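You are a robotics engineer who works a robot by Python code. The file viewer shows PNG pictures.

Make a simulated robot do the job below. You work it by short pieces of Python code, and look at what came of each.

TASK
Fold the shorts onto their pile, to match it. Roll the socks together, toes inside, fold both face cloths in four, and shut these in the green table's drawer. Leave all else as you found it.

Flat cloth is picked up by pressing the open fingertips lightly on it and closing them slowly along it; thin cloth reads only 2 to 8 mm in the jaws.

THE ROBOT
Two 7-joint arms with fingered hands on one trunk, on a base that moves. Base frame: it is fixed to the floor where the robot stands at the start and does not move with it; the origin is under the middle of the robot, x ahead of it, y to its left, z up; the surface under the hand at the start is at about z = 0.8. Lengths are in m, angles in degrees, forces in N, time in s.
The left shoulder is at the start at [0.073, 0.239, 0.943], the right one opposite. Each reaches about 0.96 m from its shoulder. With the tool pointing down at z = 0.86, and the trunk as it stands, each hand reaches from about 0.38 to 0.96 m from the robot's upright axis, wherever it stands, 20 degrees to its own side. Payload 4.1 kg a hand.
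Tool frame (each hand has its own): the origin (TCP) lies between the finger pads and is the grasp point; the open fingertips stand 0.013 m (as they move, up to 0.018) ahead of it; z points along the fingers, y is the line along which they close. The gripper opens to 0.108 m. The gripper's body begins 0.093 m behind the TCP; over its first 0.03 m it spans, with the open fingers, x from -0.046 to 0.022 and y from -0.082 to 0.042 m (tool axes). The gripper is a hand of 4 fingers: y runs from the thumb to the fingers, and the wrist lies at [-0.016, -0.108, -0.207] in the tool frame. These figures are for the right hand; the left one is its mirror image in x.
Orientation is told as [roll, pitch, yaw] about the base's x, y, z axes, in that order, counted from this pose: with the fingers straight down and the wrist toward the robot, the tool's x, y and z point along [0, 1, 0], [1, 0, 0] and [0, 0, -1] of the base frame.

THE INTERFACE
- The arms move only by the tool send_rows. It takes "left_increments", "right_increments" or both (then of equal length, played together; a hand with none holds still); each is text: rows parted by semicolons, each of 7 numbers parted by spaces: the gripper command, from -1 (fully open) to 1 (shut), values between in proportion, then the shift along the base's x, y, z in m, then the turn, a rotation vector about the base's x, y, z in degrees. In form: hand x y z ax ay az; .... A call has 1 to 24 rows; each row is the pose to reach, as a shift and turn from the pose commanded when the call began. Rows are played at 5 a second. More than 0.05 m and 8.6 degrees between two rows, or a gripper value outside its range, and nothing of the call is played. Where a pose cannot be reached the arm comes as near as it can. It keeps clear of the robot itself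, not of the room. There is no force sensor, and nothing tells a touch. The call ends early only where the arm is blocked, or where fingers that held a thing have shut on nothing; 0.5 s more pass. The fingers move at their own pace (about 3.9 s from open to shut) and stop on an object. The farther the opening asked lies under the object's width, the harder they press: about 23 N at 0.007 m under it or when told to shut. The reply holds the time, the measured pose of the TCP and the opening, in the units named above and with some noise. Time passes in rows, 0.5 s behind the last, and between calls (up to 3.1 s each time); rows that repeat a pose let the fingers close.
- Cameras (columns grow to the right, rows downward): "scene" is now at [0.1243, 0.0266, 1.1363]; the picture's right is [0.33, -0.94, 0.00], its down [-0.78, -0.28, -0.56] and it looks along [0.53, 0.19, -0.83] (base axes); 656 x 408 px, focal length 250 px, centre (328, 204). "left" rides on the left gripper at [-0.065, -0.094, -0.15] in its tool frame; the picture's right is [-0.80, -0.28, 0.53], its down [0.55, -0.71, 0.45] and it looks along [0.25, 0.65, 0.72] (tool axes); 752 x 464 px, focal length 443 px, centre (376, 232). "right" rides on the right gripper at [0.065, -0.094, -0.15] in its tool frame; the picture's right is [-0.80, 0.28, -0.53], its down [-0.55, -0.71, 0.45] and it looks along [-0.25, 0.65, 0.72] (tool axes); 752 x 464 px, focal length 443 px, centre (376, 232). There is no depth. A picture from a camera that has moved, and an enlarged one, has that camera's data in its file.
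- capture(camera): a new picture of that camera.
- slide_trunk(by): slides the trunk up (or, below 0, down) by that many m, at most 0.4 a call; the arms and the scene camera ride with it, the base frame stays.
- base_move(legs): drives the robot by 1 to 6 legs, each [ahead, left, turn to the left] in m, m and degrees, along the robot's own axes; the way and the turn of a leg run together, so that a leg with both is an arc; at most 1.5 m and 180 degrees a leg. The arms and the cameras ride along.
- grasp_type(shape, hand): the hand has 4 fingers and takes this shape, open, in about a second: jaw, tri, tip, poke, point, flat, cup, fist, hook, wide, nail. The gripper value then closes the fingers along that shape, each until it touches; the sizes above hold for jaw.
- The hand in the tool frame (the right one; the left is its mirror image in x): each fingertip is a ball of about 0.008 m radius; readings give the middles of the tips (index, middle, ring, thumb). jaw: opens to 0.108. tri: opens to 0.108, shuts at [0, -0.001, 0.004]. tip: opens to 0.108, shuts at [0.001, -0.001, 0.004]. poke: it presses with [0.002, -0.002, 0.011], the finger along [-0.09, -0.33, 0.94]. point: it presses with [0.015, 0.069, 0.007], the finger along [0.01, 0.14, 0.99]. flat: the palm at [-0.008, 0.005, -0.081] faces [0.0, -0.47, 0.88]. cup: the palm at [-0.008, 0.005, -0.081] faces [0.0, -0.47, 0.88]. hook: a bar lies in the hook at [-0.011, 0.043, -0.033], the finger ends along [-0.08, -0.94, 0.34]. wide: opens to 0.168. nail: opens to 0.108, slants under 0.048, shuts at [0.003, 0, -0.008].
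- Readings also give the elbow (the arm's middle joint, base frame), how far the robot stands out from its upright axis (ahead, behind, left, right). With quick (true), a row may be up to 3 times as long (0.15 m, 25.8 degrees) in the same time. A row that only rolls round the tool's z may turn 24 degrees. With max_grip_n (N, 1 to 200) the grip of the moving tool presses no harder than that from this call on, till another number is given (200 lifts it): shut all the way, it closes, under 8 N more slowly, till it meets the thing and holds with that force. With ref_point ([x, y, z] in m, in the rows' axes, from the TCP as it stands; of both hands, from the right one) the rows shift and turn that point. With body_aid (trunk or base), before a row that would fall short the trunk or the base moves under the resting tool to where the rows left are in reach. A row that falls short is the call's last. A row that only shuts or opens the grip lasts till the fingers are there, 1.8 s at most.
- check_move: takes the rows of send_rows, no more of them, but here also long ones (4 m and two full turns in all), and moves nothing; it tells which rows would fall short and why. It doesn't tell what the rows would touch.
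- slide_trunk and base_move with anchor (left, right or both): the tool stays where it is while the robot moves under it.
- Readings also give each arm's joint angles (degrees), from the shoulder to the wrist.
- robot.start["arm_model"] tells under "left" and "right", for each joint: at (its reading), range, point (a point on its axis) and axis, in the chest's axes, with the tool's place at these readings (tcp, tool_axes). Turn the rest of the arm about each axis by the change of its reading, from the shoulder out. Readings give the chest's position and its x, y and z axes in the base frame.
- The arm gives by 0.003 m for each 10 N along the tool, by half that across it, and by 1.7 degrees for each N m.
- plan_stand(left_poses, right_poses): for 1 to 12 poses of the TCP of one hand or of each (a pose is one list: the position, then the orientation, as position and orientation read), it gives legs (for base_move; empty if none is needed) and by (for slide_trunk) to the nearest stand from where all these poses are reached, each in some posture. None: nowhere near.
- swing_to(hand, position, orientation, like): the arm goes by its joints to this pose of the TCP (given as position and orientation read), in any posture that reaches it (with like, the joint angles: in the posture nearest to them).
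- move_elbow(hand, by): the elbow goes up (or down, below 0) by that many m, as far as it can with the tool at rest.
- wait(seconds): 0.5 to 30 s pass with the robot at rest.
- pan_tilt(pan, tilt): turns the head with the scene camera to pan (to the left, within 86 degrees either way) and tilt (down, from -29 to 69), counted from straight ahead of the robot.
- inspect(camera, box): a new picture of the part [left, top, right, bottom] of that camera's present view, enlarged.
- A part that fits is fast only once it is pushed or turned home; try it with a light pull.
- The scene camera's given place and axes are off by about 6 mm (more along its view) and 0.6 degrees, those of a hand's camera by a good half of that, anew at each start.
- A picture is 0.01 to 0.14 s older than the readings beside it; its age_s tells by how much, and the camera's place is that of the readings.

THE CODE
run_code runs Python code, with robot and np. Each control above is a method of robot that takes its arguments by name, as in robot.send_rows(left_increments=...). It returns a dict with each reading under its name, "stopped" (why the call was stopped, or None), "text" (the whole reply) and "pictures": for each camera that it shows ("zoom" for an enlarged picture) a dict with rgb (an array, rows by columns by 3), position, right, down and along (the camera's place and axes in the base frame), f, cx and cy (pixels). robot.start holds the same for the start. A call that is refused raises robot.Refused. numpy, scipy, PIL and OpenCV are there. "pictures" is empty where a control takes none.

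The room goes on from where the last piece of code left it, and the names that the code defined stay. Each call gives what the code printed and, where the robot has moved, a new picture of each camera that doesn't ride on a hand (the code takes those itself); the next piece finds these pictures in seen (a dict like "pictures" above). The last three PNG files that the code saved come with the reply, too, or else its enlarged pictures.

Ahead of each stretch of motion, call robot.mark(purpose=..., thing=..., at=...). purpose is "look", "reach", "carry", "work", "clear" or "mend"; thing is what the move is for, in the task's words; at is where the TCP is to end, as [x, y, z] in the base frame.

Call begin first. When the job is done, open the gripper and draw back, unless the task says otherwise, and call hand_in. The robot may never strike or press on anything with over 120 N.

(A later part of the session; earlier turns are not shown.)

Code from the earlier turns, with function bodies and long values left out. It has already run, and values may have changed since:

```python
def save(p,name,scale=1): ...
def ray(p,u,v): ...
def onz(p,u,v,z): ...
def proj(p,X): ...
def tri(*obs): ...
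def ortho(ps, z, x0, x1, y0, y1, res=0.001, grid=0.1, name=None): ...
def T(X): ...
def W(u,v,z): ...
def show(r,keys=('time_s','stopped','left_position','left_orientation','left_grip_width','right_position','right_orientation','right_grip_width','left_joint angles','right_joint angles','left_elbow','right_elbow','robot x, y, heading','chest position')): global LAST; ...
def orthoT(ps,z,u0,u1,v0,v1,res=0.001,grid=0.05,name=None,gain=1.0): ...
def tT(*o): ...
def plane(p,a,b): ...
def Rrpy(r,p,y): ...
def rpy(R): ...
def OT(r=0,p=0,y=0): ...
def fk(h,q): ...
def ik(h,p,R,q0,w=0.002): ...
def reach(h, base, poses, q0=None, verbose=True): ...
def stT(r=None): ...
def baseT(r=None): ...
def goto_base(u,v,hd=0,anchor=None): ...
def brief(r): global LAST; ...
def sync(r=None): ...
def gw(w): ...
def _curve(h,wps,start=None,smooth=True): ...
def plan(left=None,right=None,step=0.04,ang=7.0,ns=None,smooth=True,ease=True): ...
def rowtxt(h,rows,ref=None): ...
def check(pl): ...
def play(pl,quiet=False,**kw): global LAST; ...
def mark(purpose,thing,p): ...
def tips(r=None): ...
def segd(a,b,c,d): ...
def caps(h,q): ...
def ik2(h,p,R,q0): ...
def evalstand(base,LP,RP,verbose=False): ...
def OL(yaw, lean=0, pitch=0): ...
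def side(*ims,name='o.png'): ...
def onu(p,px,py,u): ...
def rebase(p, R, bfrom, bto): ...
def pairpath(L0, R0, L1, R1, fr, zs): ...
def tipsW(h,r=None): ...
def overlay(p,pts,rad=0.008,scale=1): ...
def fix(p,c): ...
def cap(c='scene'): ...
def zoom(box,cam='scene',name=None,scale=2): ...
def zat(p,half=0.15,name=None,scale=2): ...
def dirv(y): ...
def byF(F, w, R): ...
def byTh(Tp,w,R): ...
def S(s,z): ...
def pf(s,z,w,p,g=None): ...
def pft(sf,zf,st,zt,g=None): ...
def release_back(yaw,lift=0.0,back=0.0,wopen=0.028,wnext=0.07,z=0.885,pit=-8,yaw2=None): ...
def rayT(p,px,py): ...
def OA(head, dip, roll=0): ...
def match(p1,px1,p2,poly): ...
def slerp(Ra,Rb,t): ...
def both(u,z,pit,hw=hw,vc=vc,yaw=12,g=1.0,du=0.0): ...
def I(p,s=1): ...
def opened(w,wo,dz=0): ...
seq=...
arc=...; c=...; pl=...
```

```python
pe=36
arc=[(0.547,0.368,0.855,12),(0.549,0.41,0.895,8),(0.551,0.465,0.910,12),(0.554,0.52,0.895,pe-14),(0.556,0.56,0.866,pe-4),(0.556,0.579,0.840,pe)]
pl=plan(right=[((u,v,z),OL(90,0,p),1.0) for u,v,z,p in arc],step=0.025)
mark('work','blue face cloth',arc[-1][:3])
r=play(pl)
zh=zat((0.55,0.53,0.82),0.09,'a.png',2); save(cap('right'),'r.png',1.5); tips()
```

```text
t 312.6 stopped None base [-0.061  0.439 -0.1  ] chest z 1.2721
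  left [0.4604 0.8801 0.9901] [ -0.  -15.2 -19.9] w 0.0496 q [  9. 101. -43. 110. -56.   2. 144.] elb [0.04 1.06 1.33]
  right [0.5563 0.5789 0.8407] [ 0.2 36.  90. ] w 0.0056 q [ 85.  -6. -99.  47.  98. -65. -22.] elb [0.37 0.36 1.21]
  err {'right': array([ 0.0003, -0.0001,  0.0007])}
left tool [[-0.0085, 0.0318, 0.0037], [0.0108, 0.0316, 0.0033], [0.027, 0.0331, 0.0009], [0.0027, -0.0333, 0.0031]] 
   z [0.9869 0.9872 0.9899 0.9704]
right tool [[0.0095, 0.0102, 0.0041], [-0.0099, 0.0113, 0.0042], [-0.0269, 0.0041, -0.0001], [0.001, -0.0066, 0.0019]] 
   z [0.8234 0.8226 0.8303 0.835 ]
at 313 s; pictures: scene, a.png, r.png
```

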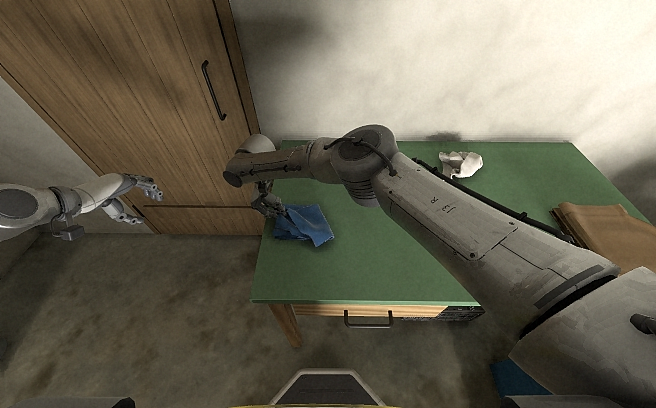

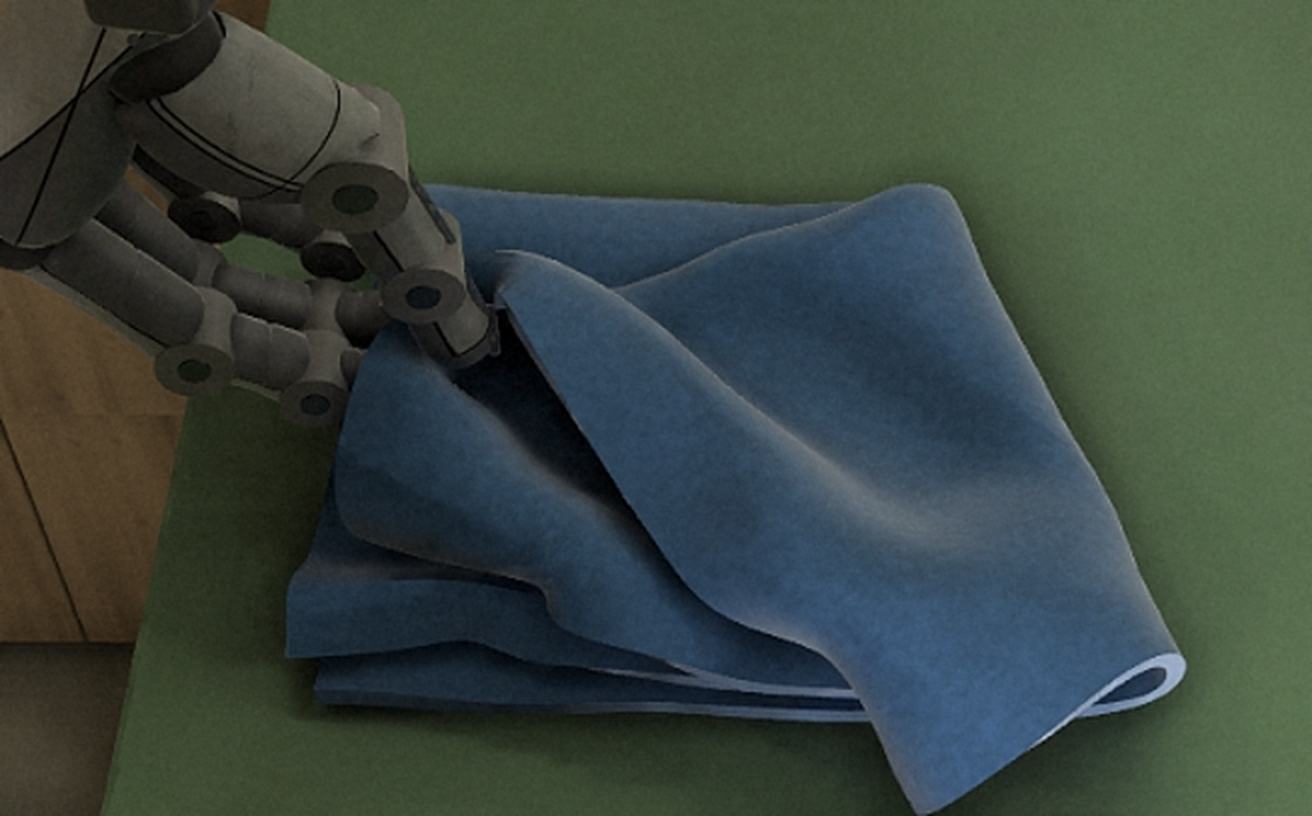

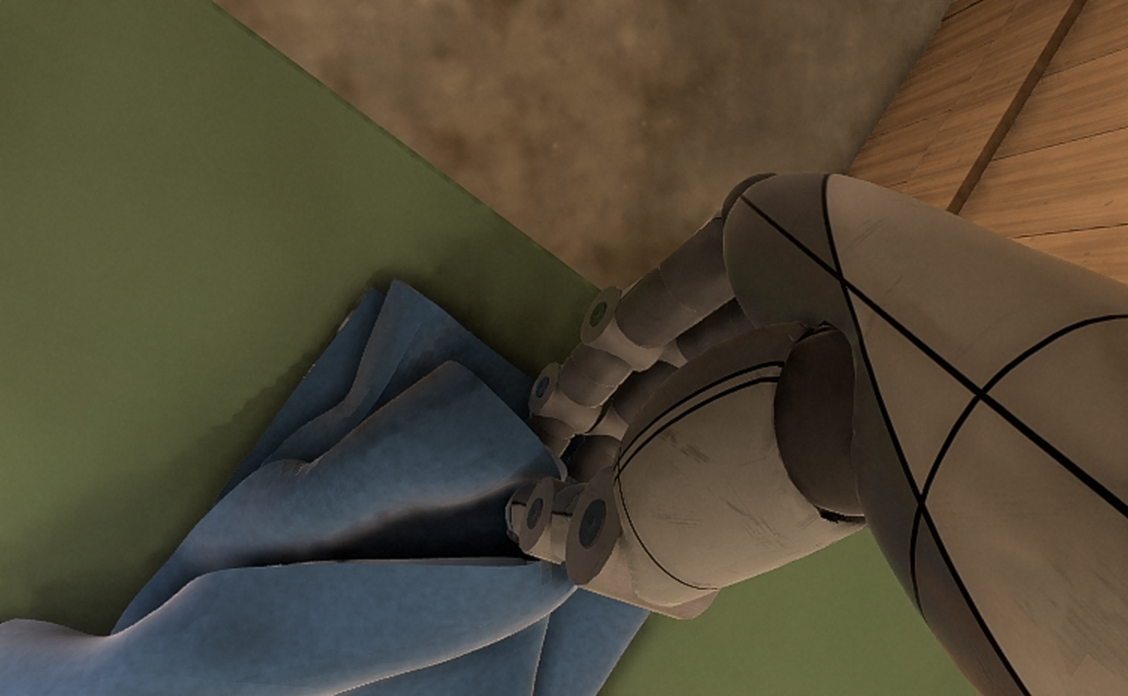

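```python
back=[(0.556,0.555,0.872,30),(0.553,0.50,0.905,16),(0.550,0.44,0.905,5),(0.548,0.385,0.875,-5),(0.547,0.352,0.835,-8)]
W_=[((u,v,z),OL(90,0,p),1.0) for u,v,z,p in back]
W_+=[opened(W_[-1],0.035,0.002),((0.56,0.345,0.885),OL(90,0,-5),gw(0.045))]
pl=plan(right=W_,step=0.03,ns=[0,0,0,0,0,5,3])
c=check(pl); print(c['text'][:60])
mark('mend','blue face cloth',W_[-1][0])
if 'every row' in c['text']:
    r=play(pl)
    zh=zat((0.54,0.465,0.81),0.11,'a.png',2); save(cap('right'),'r.png',1.2)
```

```text
check (18 rows): every row is in reach
right fingertips at the last pose, as now bent (base frame): [[0.625, 0.197, 0.882], [0.643, 0.193, 0.882], [0.658, 0.183, 0.886], [0.628, 0.179, 0.883]]
every row is in reach
right fingertips at the last pose, as 
t 317.3 stopped None base [-0.061  0.439 -0.1  ] chest z 1.2713
  left [0.4609 0.8794 0.9898] [ -0.  -15.2 -19.9] w 0.0496 q [  9. 101. -43. 110. -55.   2. 143.] elb [0.04 1.06 1.32]
  right [0.5588 0.3451 0.8851] [-0.1 -5.  90.1] w 0.0418 q [ 65.  49. -77.  95. 108. -42. -47.] elb [ 0.34 -0.01  1.2 ]
  err {'right': array([-0.0012,  0.0001,  0.0001])}
at 317 s; pictures: scene, a.png, r.png
```

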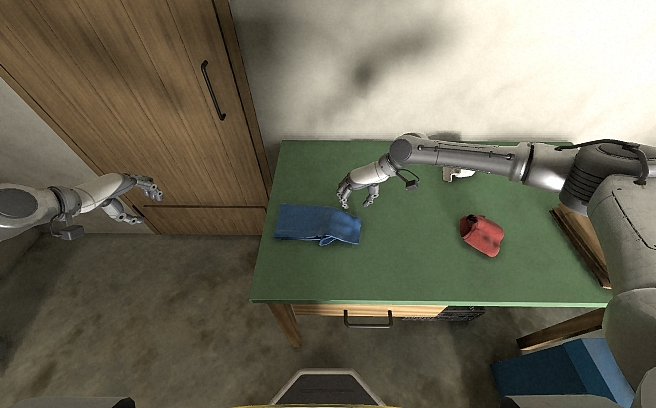

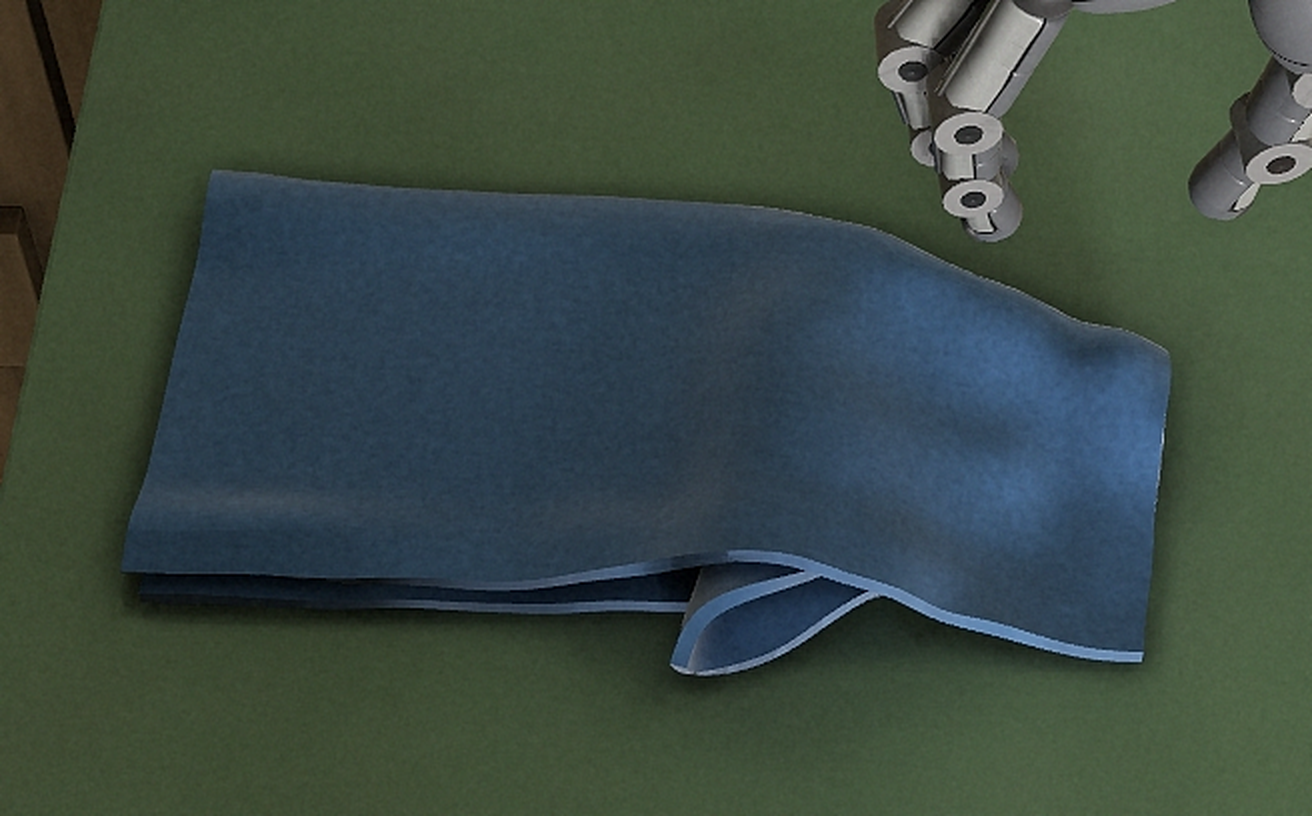

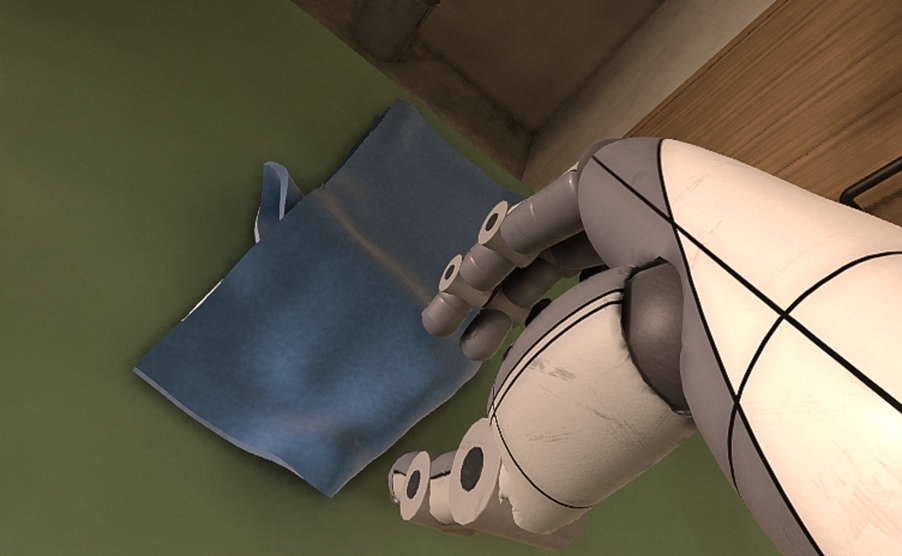

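```python
for nm,px,z in [('far L',(213,172),0.812),('top near L',(122,571),0.811),('bot near L',(139,590),0.805),('mid L',(168,380),0.81),('edge',(100,2),0.8),('edge',(2,478),0.8)]:
    print(nm,np.round(T(onz(zh,px[0]/2,px[1]/2,z)),4))
def duo(h,yaw,F,Th,g=None,lean=0):
    # F, Th: (horizontal position 2-vector, z) of finger and thumb tip centres
    F=np.array(F,float); Th=np.array(Th,float); d=dirv(yaw); s=(F-Th)@d; dz=Th[2]-F[2]
    p=np.degrees(np.arctan2(dz,s)); w=np.hypot(s,dz)-0.016; R=OL(yaw,lean,p)
    return (byF(F,w,R),R,gw(w) if g is None else g)
uL,uR=0.513,0.607
def pair(pin,out,g=None):
    return duo('left',-90,(uL,*pin),(uL,*out),g),duo('right',90,(uR,*out),(uR,*pin),g)
S_=[pair((0.554,0.845),(0.616,0.842)),pair((0.554,0.8150),(0.616,0.813)),pair((0.626,0.8150),(0.688,0.813)),pair((0.626,0.8150),(0.686,0.786)),pair((0.626,0.8150),(0.660,0.785)),pair((0.626,0.8155),(0.657,0.80)),pair((0.627,0.8175),(0.652,0.813))]
for a,b in S_: print(np.round(a[0],3),np.round(rpy(a[1])),round(a[2],2),'|',np.round(b[0],3),np.round(rpy(b[1])))
for base in [(-0.06,0.44,0,1.272),(-0.03,0.56,0,1.272),(-0.02,0.58,0,1.272),(-0.03,0.54,8,1.272)]:
    hi=[((uL,0.6,1.08),OL(-90,0,-5)),((uR,0.6,1.08),OL(90,0,5))]; lo=[((uL,0.44,0.92),OL(-90,0,0)),((uR,0.44,0.92),OL(90,0,0))]
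    print(base,evalstand(base,[s[0][:2] for s in S_]+[hi[0],lo[0]],[s[1][:2] for s in S_]+[hi[1],lo[1]]))
```

```text
far L [0.6254 0.5965 0.812 ]
top near L [0.4909 0.6045 0.811 ]
bot near L [0.4889 0.6008 0.805 ]
mid L [0.5528 0.6006 0.81  ]
edge [0.7038 0.6422 0.8   ]
edge [0.5274 0.6438 0.8   ]
[0.513 0.585 0.847] [  0.  -3. -90.] 0.15 | [0.607 0.585 0.847] [ 0.  3. 90.]
[0.513 0.585 0.818] [  0.  -2. -90.] 0.15 | [0.607 0.585 0.818] [ 0.  2. 90.]
[0.513 0.657 0.818] [  0.  -2. -90.] 0.15 | [0.607 0.657 0.818] [ 0.  2. 90.]
[0.513 0.658 0.804] [ -0. -26. -90.] 0.06 | [0.607 0.658 0.804] [-0. 26. 90.]
[0.513 0.646 0.803] [ -0. -41. -90.] 0.46 | [0.607 0.646 0.803] [-0. 41. 90.]
[0.513 0.643 0.811] [ -0. -27. -90.] 0.65 | [0.607 0.643 0.811] [-0. 27. 90.]
[0.513 0.64  0.819] [  0. -10. -90.] 0.83 | [0.607 0.64  0.819] [ 0. 10. 90.]
(-0.06, 0.44, 0, 1.272) (np.float64(0.079), np.float64(0.001), -4)
(-0.03, 0.56, 0, 1.272) (np.float64(0.0), np.float64(0.012), 6)
(-0.02, 0.58, 0, 1.272) (np.float64(0.0), np.float64(0.012), 18)
(-0.03, 0.54, 8, 1.272) (np.float64(0.0), np.float64(0.012), 24)
at 317 s; pictures: none, as the robot has not moved
```

```python
mark('mend','blue face cloth',S_[0][1][0])
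r=goto_base(-0.02,0.58,0); brief(r); sync()
pl=plan(left=[((0.50,0.76,0.92),OL(-62,0,-10),gw(0.048)),S_[0][0]],right=[((0.603,0.54,0.875),OL(90,0,0),gw(0.046)),S_[0][1]],step=0.045,ang=8)
c=check(pl); print(c['text'][:60])
c2=check(plan(left=[s[0] for s in S_],right=[s[1] for s in S_],smooth=False,step=0.049,ang=8.4)) if False else None
if 'every row' in c['text']:
    r=play(pl)
    zh=zat((0.55,0.58,0.82),0.09,'a.png',1.5); side(I(cap('left')),I(cap('right')))
```

```text
t 319.1 stopped None base [-0.023  0.585 -0.1  ] chest z 1.2713
  left [0.5013 1.0252 0.9885] [ -0.2 -15.2 -19.7] w 0.0496 q [  8. 100. -42. 110. -55.   3. 143.] elb [0.08 1.2  1.32]
  right [0.6011 0.4914 0.885 ] [-0.1 -4.9 90.3] w 0.0422 q [ 65.  49. -77.  95. 108. -42. -47.] elb [0.38 0.14 1.2 ]
check (11 rows): every row is in reach
left fingertips at the last pose, as now bent (base frame): [[0.631, 0.399, 0.846], [0.65, 0.394, 0.846], [0.666, 0.389, 0.849], [0.66, 0.459, 0.844]]
right fingertips at the last pose, as now bent (base frame): [[0.738, 0.434, 0.841], [0.757, 0.429, 0.842], [0.773, 0.426, 0.846], [0.734, 0.373, 0.846]]
every row is in reach
left fingertips at the last pose, as n
t 322.5 stopped None base [-0.023  0.585 -0.1  ] chest z 1.2716
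  left [0.5127 0.5839 0.848 ] [  0.   -2.9 -90. ] w 0.0477 q [ 55.  39. -74.  85. -82.  43. 131.] elb [0.37 0.99 1.12]
  right [0.6068 0.5831 0.8476] [-0.2  2.4 89.8] w 0.045 q [ 70.  35. -86.  88.  94. -40. -31.] elb [0.42 0.23 1.19]
  err {'left': array([-0.0003, -0.0013,  0.0005]), 'right': array([-0.0002, -0.0021,  0.0001])}
at 323 s; pictures: scene, a.png, o.png
```

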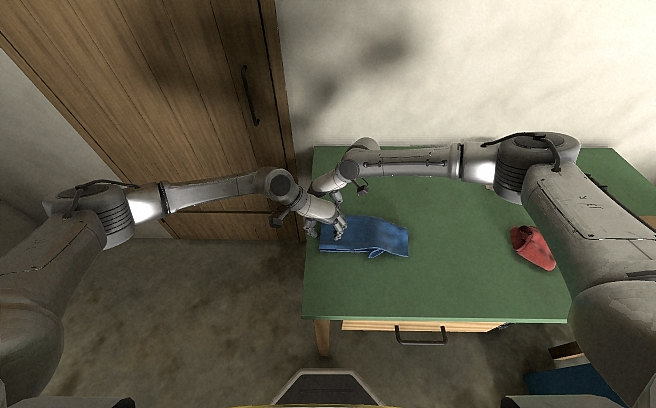

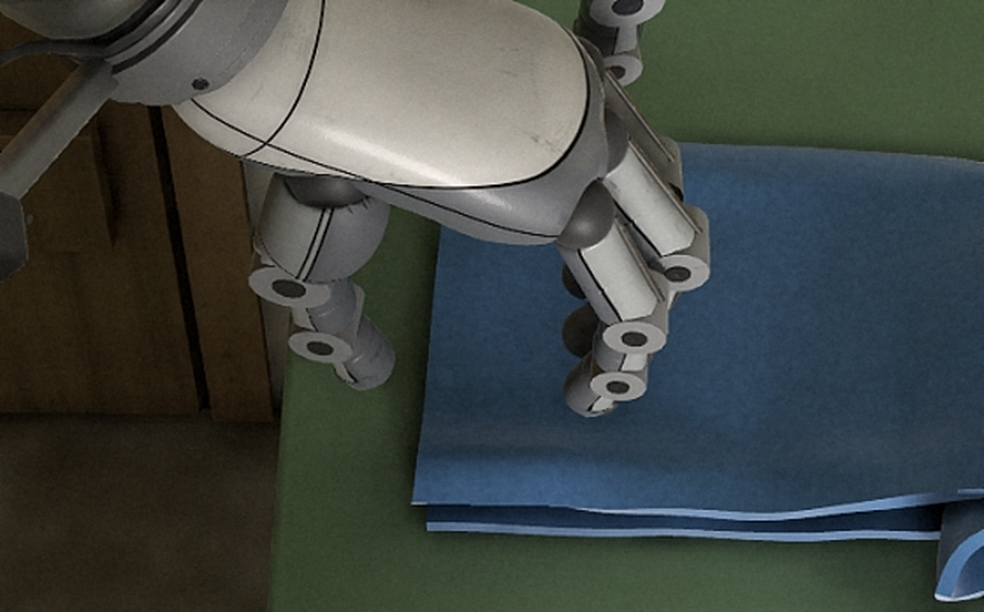

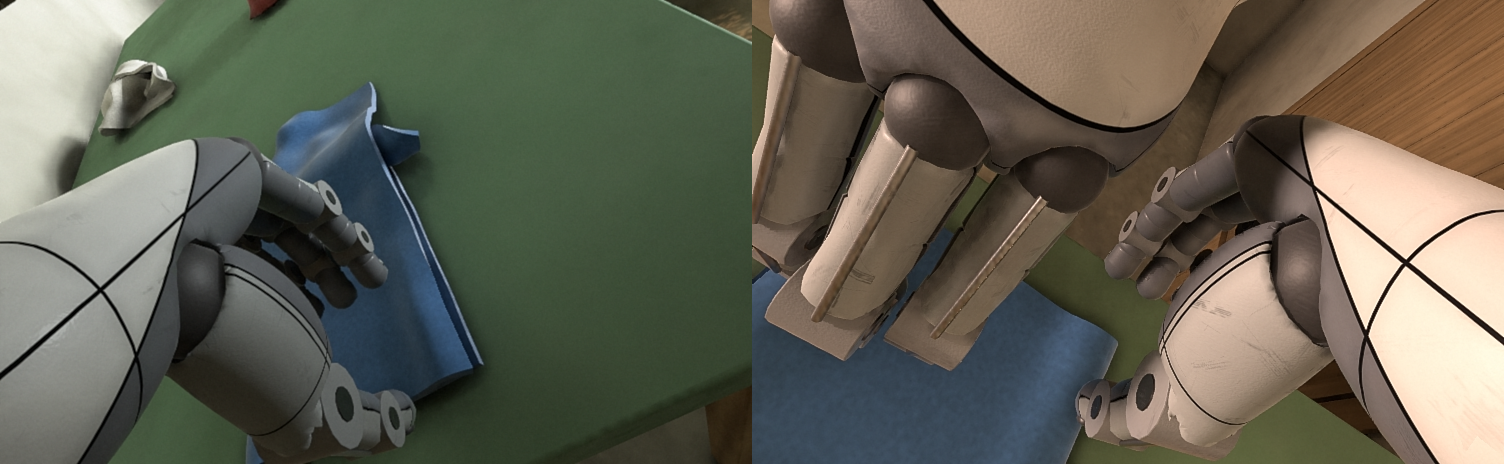

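```python
rh=cap('right'); lh=cap('left')
print(np.round(T(onz(zh,427/1.5,524/1.5,0.805)),4),np.round(T(onz(zh,413/1.5,503/1.5,0.81)),4),np.round(T(onz(zh,270/1.5,611/1.5,0.8)),4),np.round(T(onz(zh,289/1.5,340/1.5,0.8)),4))
print(np.round(T(onz(rh,365,340,0.812)),4),np.round(T(onz(rh,1420-752,425,0.8)),4),np.round(T(onz(lh,481,364,0.804)),4))
pl=plan(left=[s[0] for s in S_[1:]],right=[s[1] for s in S_[1:]],smooth=False,ns=[2,5,3,3,2,2],ang=8.3)
c=check(pl); print(c['text'][:300]); tips()
```

```text
[0.4876 0.6011 0.805 ] [0.4915 0.6051 0.81  ] [0.4629 0.6447 0.8   ] [0.5527 0.6441 0.8   ]
[0.6225 0.594  0.812 ] [0.8948 0.6723 0.8   ] [0.4847 0.5977 0.804 ]
check (17 rows): every row is in reach
left fingertips at the last pose, as now bent (base frame): [[0.646, 0.453, 0.821], [0.664, 0.448, 0.821], [0.681, 0.444, 0.824], [0.674, 0.51, 0.811]]
right fingertips at the last pose, as now bent (base frame): [[0.753, 0.487, 0.809], [0.77, 0.482, 0.81], [0.788, 0.478, 0.814], [0.748, 0.425, 0.822]]
every row is in reach
left fingertips at the last pose, as now bent (base frame): [[0.646, 0.453, 0.821], [0.664, 0.448, 0.821], [0.681, 0.444, 0.824], [0.674, 0.51, 0.811]]
right fingertips at the last pose, as now bent (base frame): [[0.753, 0.487, 0.809], [0.77, 0.482, 0.81], [0.788, 0.478, 0.814
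left tool [[-0.0091, 0.0307, 0.0043], [0.0103, 0.031, 0.0037], [0.0273, 0.0308, 0.0008], [0.0029, -0.0321, 0.0032]] 
   z [0.8373 0.8379 0.8408 0.8352]
right tool [[0.0088, 0.0311, 0.0053], [-0.009, 0.0305, 0.0046], [-0.0274, 0.0309, 0.0002], [-0.0024, -0.0313, 0.0027]] 
   z [0.833  0.8338 0.8382 0.8382]
at 323 s; pictures: scene
```

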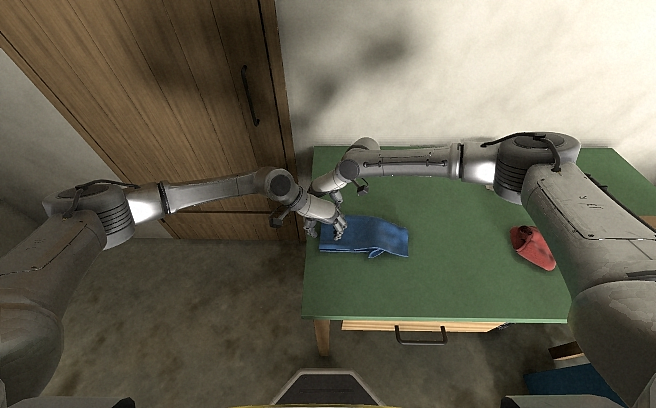

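```python
def dz(w,z): return (w[0]+np.array([0,0,z]),w[1],w[2])
pl=plan(left=[dz(S_[1][0],-0.001),dz(S_[2][0],-0.001)],right=[dz(S_[1][1],-0.0015),dz(S_[2][1],-0.0015)],smooth=False,ns=[2,5])
mark('mend','blue face cloth',S_[2][0][0])
r=play(pl)
zh=zat((0.55,0.62,0.82),0.09,'a.png',1.5); lh=cap('left'); rh=cap('right'); side(I(lh),I(rh)); tips()
```

```text
t 324.4 stopped None base [-0.023  0.585 -0.1  ] chest z 1.2706
  left [0.5132 0.6568 0.8178] [  0.2  -2.  -90. ] w 0.0471 q [ 50.  45. -72.  84. -78.  44. 120.] elb [0.34 1.03 1.11]
  right [0.6064 0.6559 0.8169] [-0.   1.8 90. ] w 0.0468 q [ 70.  24. -86.  78.  93. -39. -30.] elb [0.43 0.3  1.16]
  err {'left': array([ 0.0002, -0.0003,  0.0008]), 'right': array([-0.0006, -0.0013,  0.0004])}
left tool [[-0.0091, 0.0307, 0.0043], [0.0103, 0.031, 0.0037], [0.0273, 0.0308, 0.0008], [0.0029, -0.0321, 0.0032]] 
   z [0.8065 0.8072 0.8102 0.8055]
right tool [[0.0088, 0.0311, 0.0053], [-0.009, 0.0305, 0.0046], [-0.0274, 0.0309, 0.0002], [-0.0025, -0.0314, 0.0025]] 
   z [0.8026 0.8033 0.8077 0.8074]
at 324 s; pictures: scene, a.png, o.png
```

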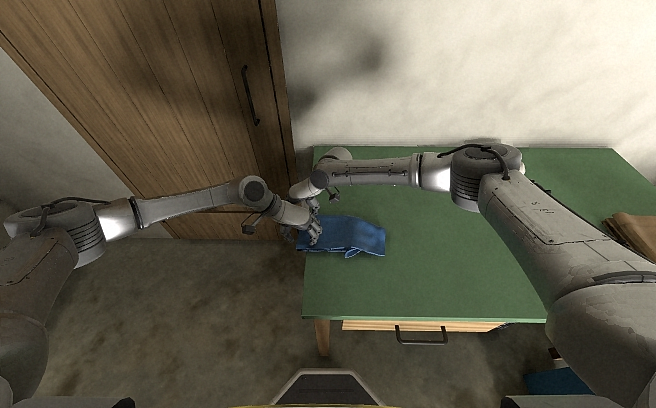

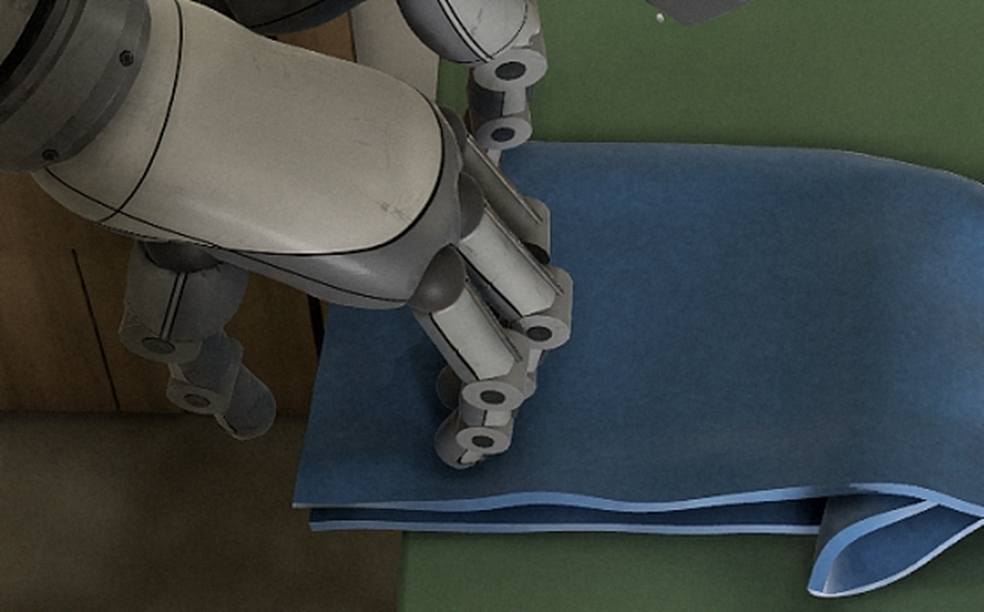

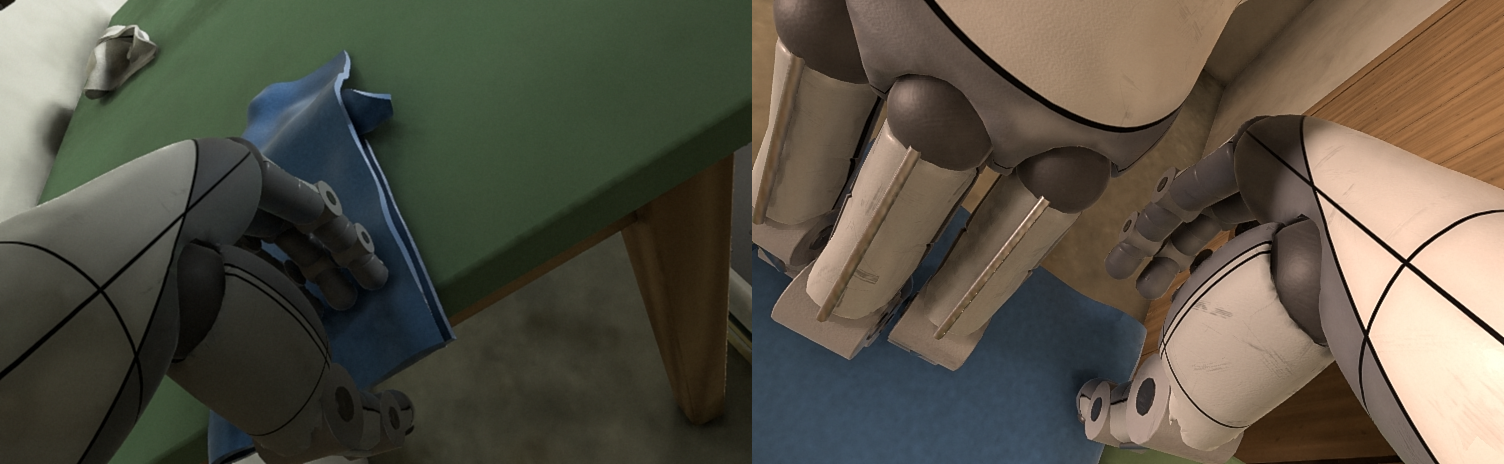

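```python
print(np.round(T(onz(zh,310/1.5,524/1.5,0.803)),4),np.round(T(onz(rh,1145-752,328,0.81)),4))
Q=[pair((0.626,0.8150),(0.685,0.787)),pair((0.626,0.8150),(0.660,0.785)),pair((0.626,0.8160),(0.657,0.80)),pair((0.627,0.8185),(0.652,0.814)),pair((0.628,0.821),(0.651,0.817),1.0)]
pl=plan(left=[s[0] for s in Q],right=[s[1] for s in Q],smooth=False,ns=[3,4,2,2,2],ang=8.3)
c=check(pl); print(c['text'][:60])
if 'every row' in c['text']:
    r=play(pl,max_grip_n=200)
    zh=zat((0.55,0.62,0.82),0.09,'a.png',1.5); lh=cap('left'); rh=cap('right'); side(I(lh),I(rh)); tips()
```

```text
[0.4878 0.6712 0.803 ] [0.6206 0.6644 0.81  ]
check (14 rows): every row is in reach
left fingertips at the last pose, as now bent (base frame): [[0.646, 0.453, 0.825], [0.664, 0.448, 0.825], [0.681, 0.444, 0.828], [0.674, 0.51, 0.815]]
right fingertips at the last pose, as now bent (base frame): [[0.753, 0.487, 0.813], [0.77, 0.483, 0.814], [0.788, 0.478, 0.818], [0.748, 0.426, 0.826]]
every row is in reach
left fingertips at the last pose, as n
t 328.4 stopped None base [-0.023  0.585 -0.1  ] chest z 1.2709
  left [0.5134 0.6387 0.8239] [  0.2 -10.1 -90.1] w 0.0 q [ 46.  44. -69.  84. -70.  41. 110.] elb [0.32 1.03 1.09]
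  right [0.6062 0.6393 0.8225] [ 0.   9.8 90. ] w 0.0 q [ 74.  23. -90.  79.  90. -43. -23.] elb [0.44 0.31 1.19]
  err {'left': array([ 0.0004, -0.0015,  0.001 ]), 'right': array([-0.0008, -0.0009, -0.0004])}
left tool [[-0.0107, 0.0034, 0.0054], [0.008, 0.0048, 0.0051], [0.0275, 0.0018, 0.0003], [-0.0005, -0.0093, 0.0052]] 
   z [0.8111 0.8117 0.816  0.8091]
right tool [[0.0086, 0.0045, 0.0053], [-0.0079, 0.004, 0.0055], [-0.0272, 0.0007, 0.0012], [0.0012, -0.0113, 0.0037]] 
   z [0.8085 0.8084 0.8132 0.8128]
at 328 s; pictures: scene, a.png, o.png
```

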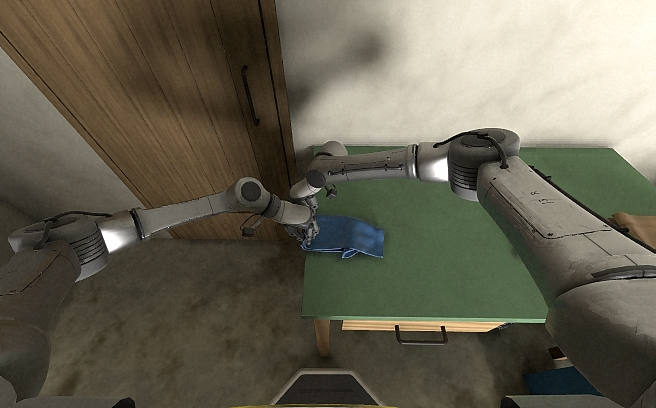

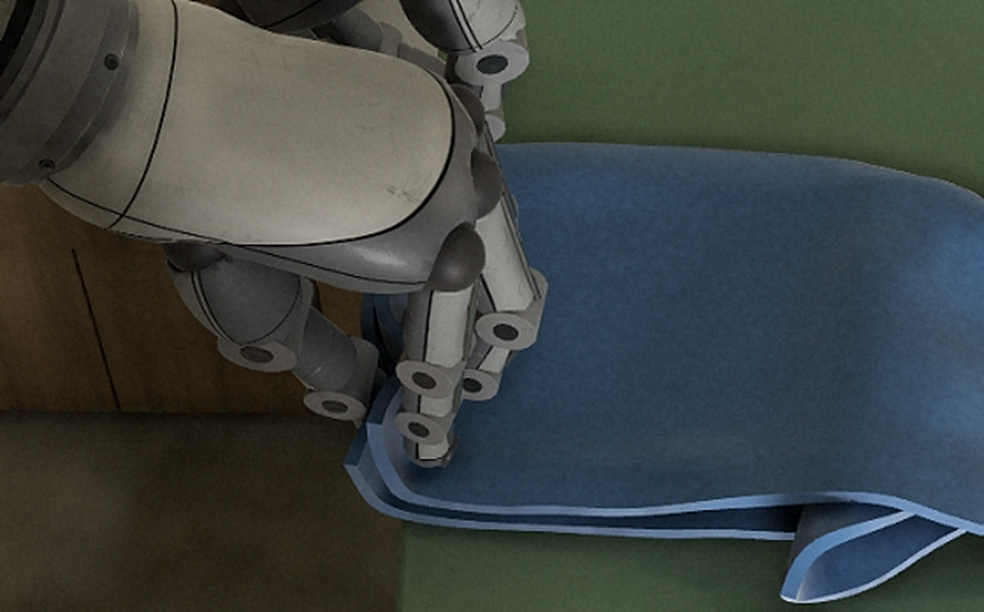

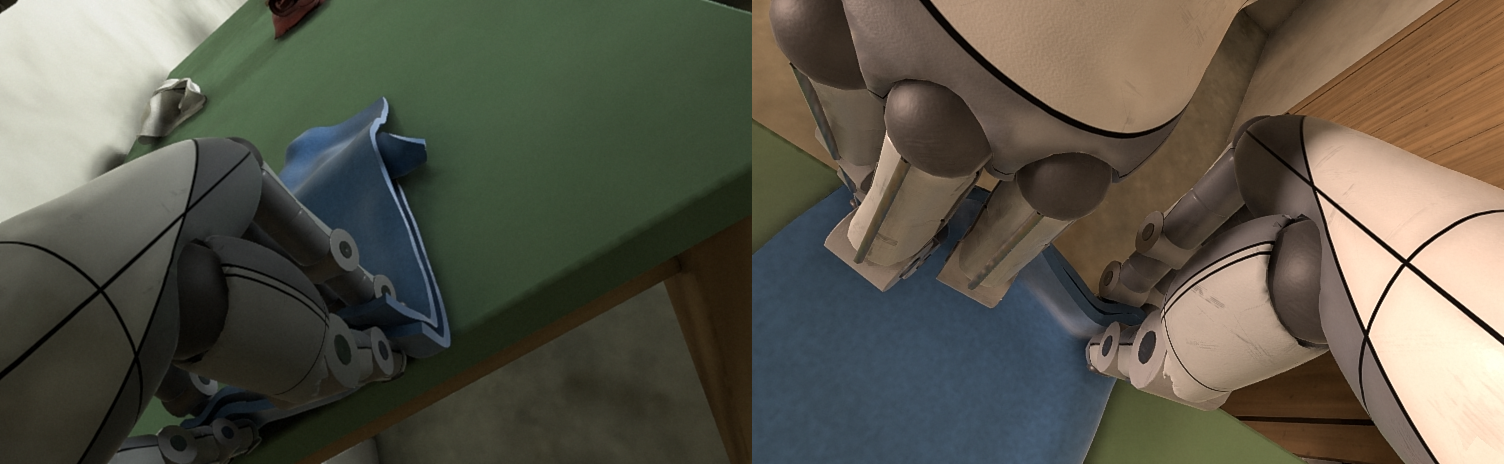

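```python
def pr(v,z,pit=0,g=1.0,uL_=0.513,uR_=0.608,dv=0.0): return ((uL_,v+dv,z),OL(-90,0,-pit),g),((uR_,v-dv,z),OL(90,0,pit),g)
Wp=[pr(0.628,0.88,6),pr(0.59,1.0,2),pr(0.585,1.085,0)]
pl=plan(left=[w[0] for w in Wp],right=[w[1] for w in Wp],step=0.03)
c=check(pl); print(c['text'][:60])
if 'every row' in c['text']:
    mark('mend','blue face cloth',Wp[-1][0][0])
    r=play(pl)
    zh=zat((0.55,0.58,0.95),0.15,'a.png',1.5); lh=cap('left'); rh=cap('right'); side(I(lh),I(rh))
```

```text
check (9 rows): every row is in reach
left fingertips at the last pose, as now bent (base frame): [[0.637, 0.427, 1.081], [0.655, 0.421, 1.081], [0.674, 0.419, 1.085], [0.65, 0.438, 1.081]]
right fingertips at the last pose, as now bent (base frame): [[0.733, 0.409, 1.08], [0.749, 0.404, 1.08], [0.766, 0.396, 1.084], [0.736, 0.392, 1.081]]
every row is in reach
left fingertips at the last pose, as n
t 330.7 stopped None base [-0.023  0.585 -0.1  ] chest z 1.2702
  left [0.5124 0.5829 1.086 ] [  0.3   0.1 -90.1] w 0.0 q [ 78.  49. -70.  98. -73.  56. 148.] elb [0.41 1.   1.28]
  right [0.6058 0.5833 1.0849] [-0.2 -0.1 89.8] w 0.0 q [ 86.  46. -75. 100. 108. -52. -24.] elb [0.42 0.19 1.32]
  err {'left': array([-0.0006, -0.0021,  0.001 ]), 'right': array([-0.0022, -0.0017, -0.0001])}
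at 331 s; pictures: scene, a.png, o.png
```

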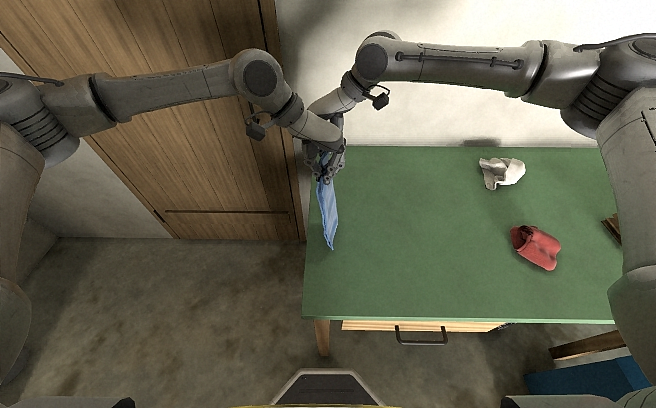

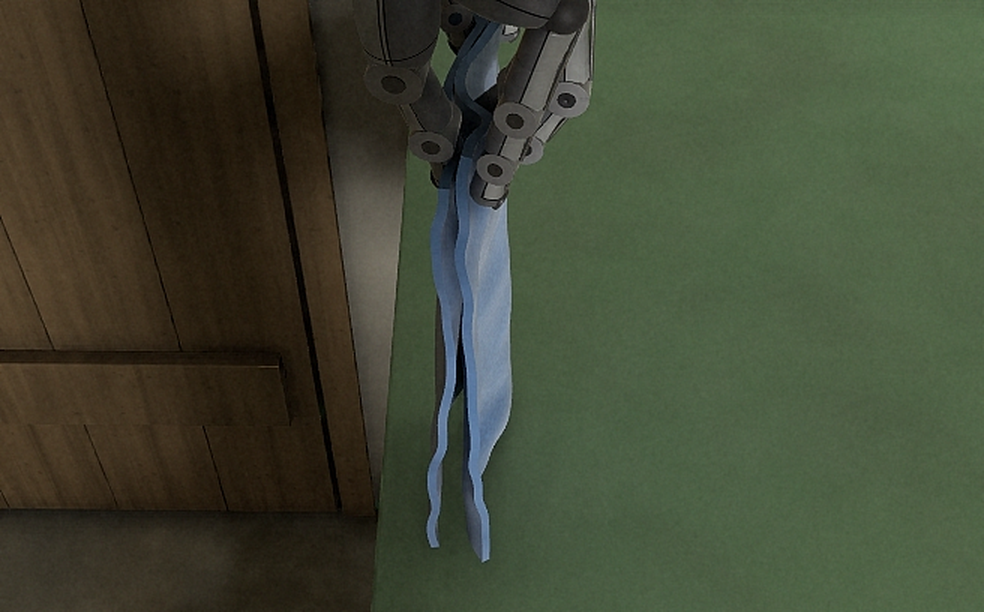

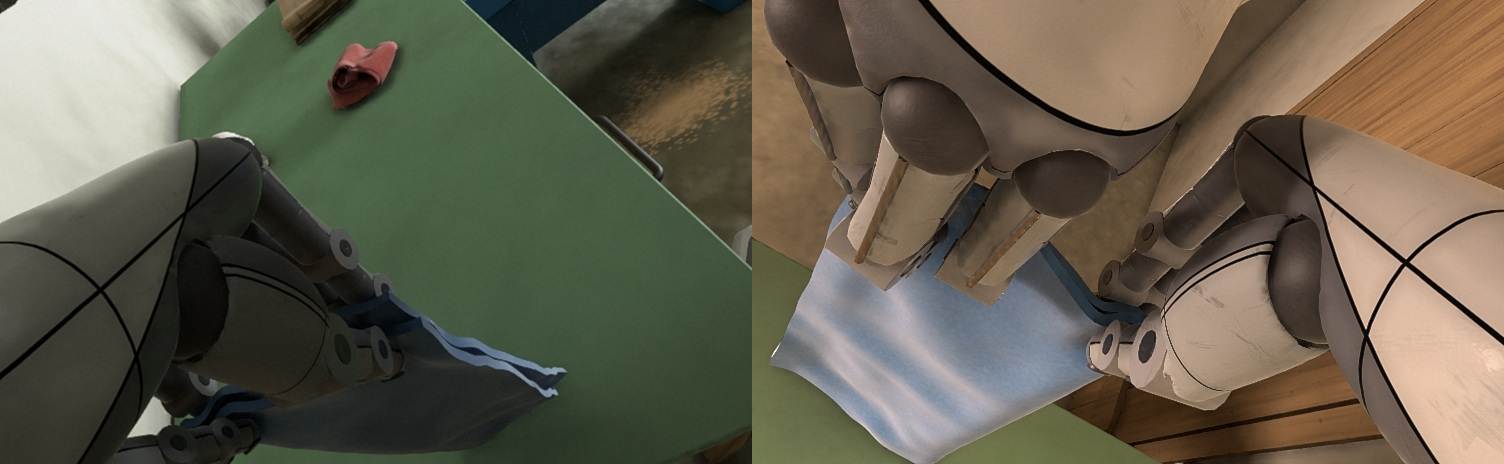

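```python
mark('work','blue face cloth',(0.45,0.15,0.915))
r=goto_base(-0.055,0.315,0); brief(r); sync()
k=dict(uL_=0.45,uR_=0.546)
Wp=[pr(0.305,1.072,0,uL_=0.462,uR_=0.558),pr(0.262,1.035,0,**k),pr(0.205,0.975,0,**k),pr(0.155,0.918,0,**k)]
pl=plan(left=[w[0] for w in Wp],right=[w[1] for w in Wp],step=0.022)
c=check(pl); print(c['text'][:60])
zh=zat((0.52,0.31,0.95),0.15,'a.png',1.2)
```

```text
t 333.7 stopped None base [-0.05   0.307  0.   ] chest z 1.2703
  left [0.4819 0.3067 1.0862] [  0.2   0.1 -90.2] w 0.0 q [ 78.  49. -70.  98. -73.  56. 148.] elb [0.38 0.72 1.28]
  right [0.5753 0.3065 1.0847] [-0.1 -0.1 89.7] w 0.0 q [ 86.  46. -75. 100. 108. -52. -24.] elb [ 0.39 -0.08  1.32]
check (11 rows): every row is in reach
left fingertips at the last pose, as now bent (base frame): [[0.463, 0.03, 0.913], [0.483, 0.024, 0.913], [0.5, 0.022, 0.917], [0.477, 0.041, 0.913]]
right fingertips at the last pose, as now bent (base frame): [[0.559, 0.012, 0.913], [0.576, 0.007, 0.913], [0.594, -0.001, 0.917], [0.563, -0.005, 0.914]]
every row is in reach
left fingertips at the last pose, as n
at 334 s; pictures: scene, a.png
```

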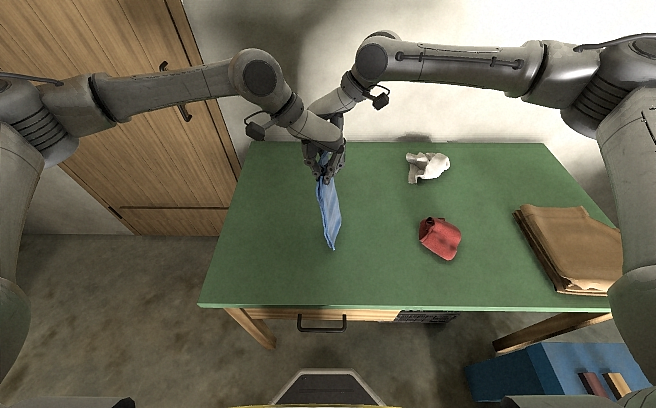

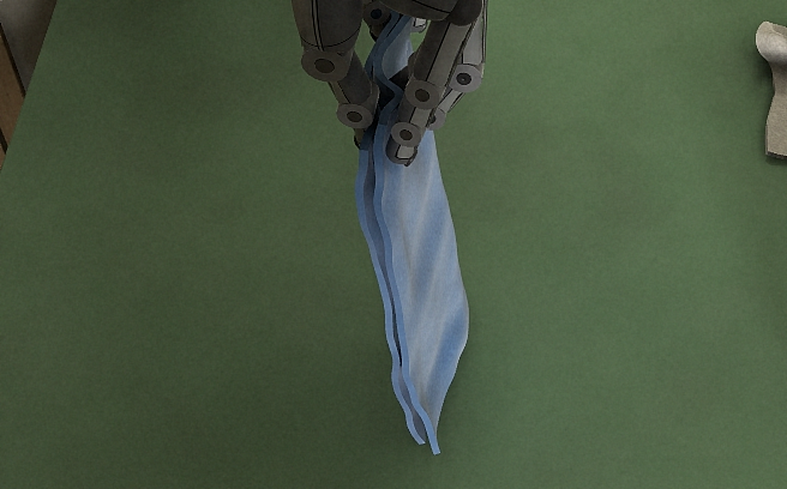

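```python
zh=zat((0.52,0.31,0.95),0.15,'b.png',1.0)
Wp=[pr(0.292,1.066,0,uL_=0.468,uR_=0.564),pr(0.25,1.04,0,uL_=0.455,uR_=0.551),pr(0.195,0.98,0,**k),pr(0.145,0.918,0,**k)]
pl=plan(left=[w[0] for w in Wp],right=[w[1] for w in Wp],step=0.022)
c=check(pl); print(c['text'][:60])
if 'every row' in c['text']:
    r=play(pl)
    zh=zat((0.50,0.22,0.84),0.11,'a.png',2); lh=cap('left'); rh=cap('right'); side(I(lh),I(rh))
```

```text
check (11 rows): every row is in reach
left fingertips at the last pose, as now bent (base frame): [[0.461, 0.02, 0.913], [0.48, 0.015, 0.913], [0.498, 0.012, 0.917], [0.474, 0.031, 0.913]]
right fingertips at the last pose, as now bent (base frame): [[0.556, 0.002, 0.913], [0.573, -0.002, 0.913], [0.591, -0.01, 0.917], [0.561, -0.014, 0.914]]
every row is in reach
left fingertips at the last pose, as n
t 339.8 stopped None base [-0.05   0.307  0.   ] chest z 1.2695
  left [0.4506 0.1433 0.9178] [  0.2   0.2 -90.3] w 0.0 q [ 74.  22. -81.  82. -90.  43. 158.] elb [0.41 0.58 1.19]
  right [0.5442 0.1436 0.9173] [ 0.1 -0.2 90.1] w 0.0 q [ 67.  59. -78. 105. 106. -45. -44.] elb [ 0.32 -0.19  1.24]
  err {'left': array([ 0.0006, -0.0017, -0.0002]), 'right': array([-0.0018, -0.0014, -0.0007])}
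at 340 s; pictures: scene, b.png, a.png, o.png
```

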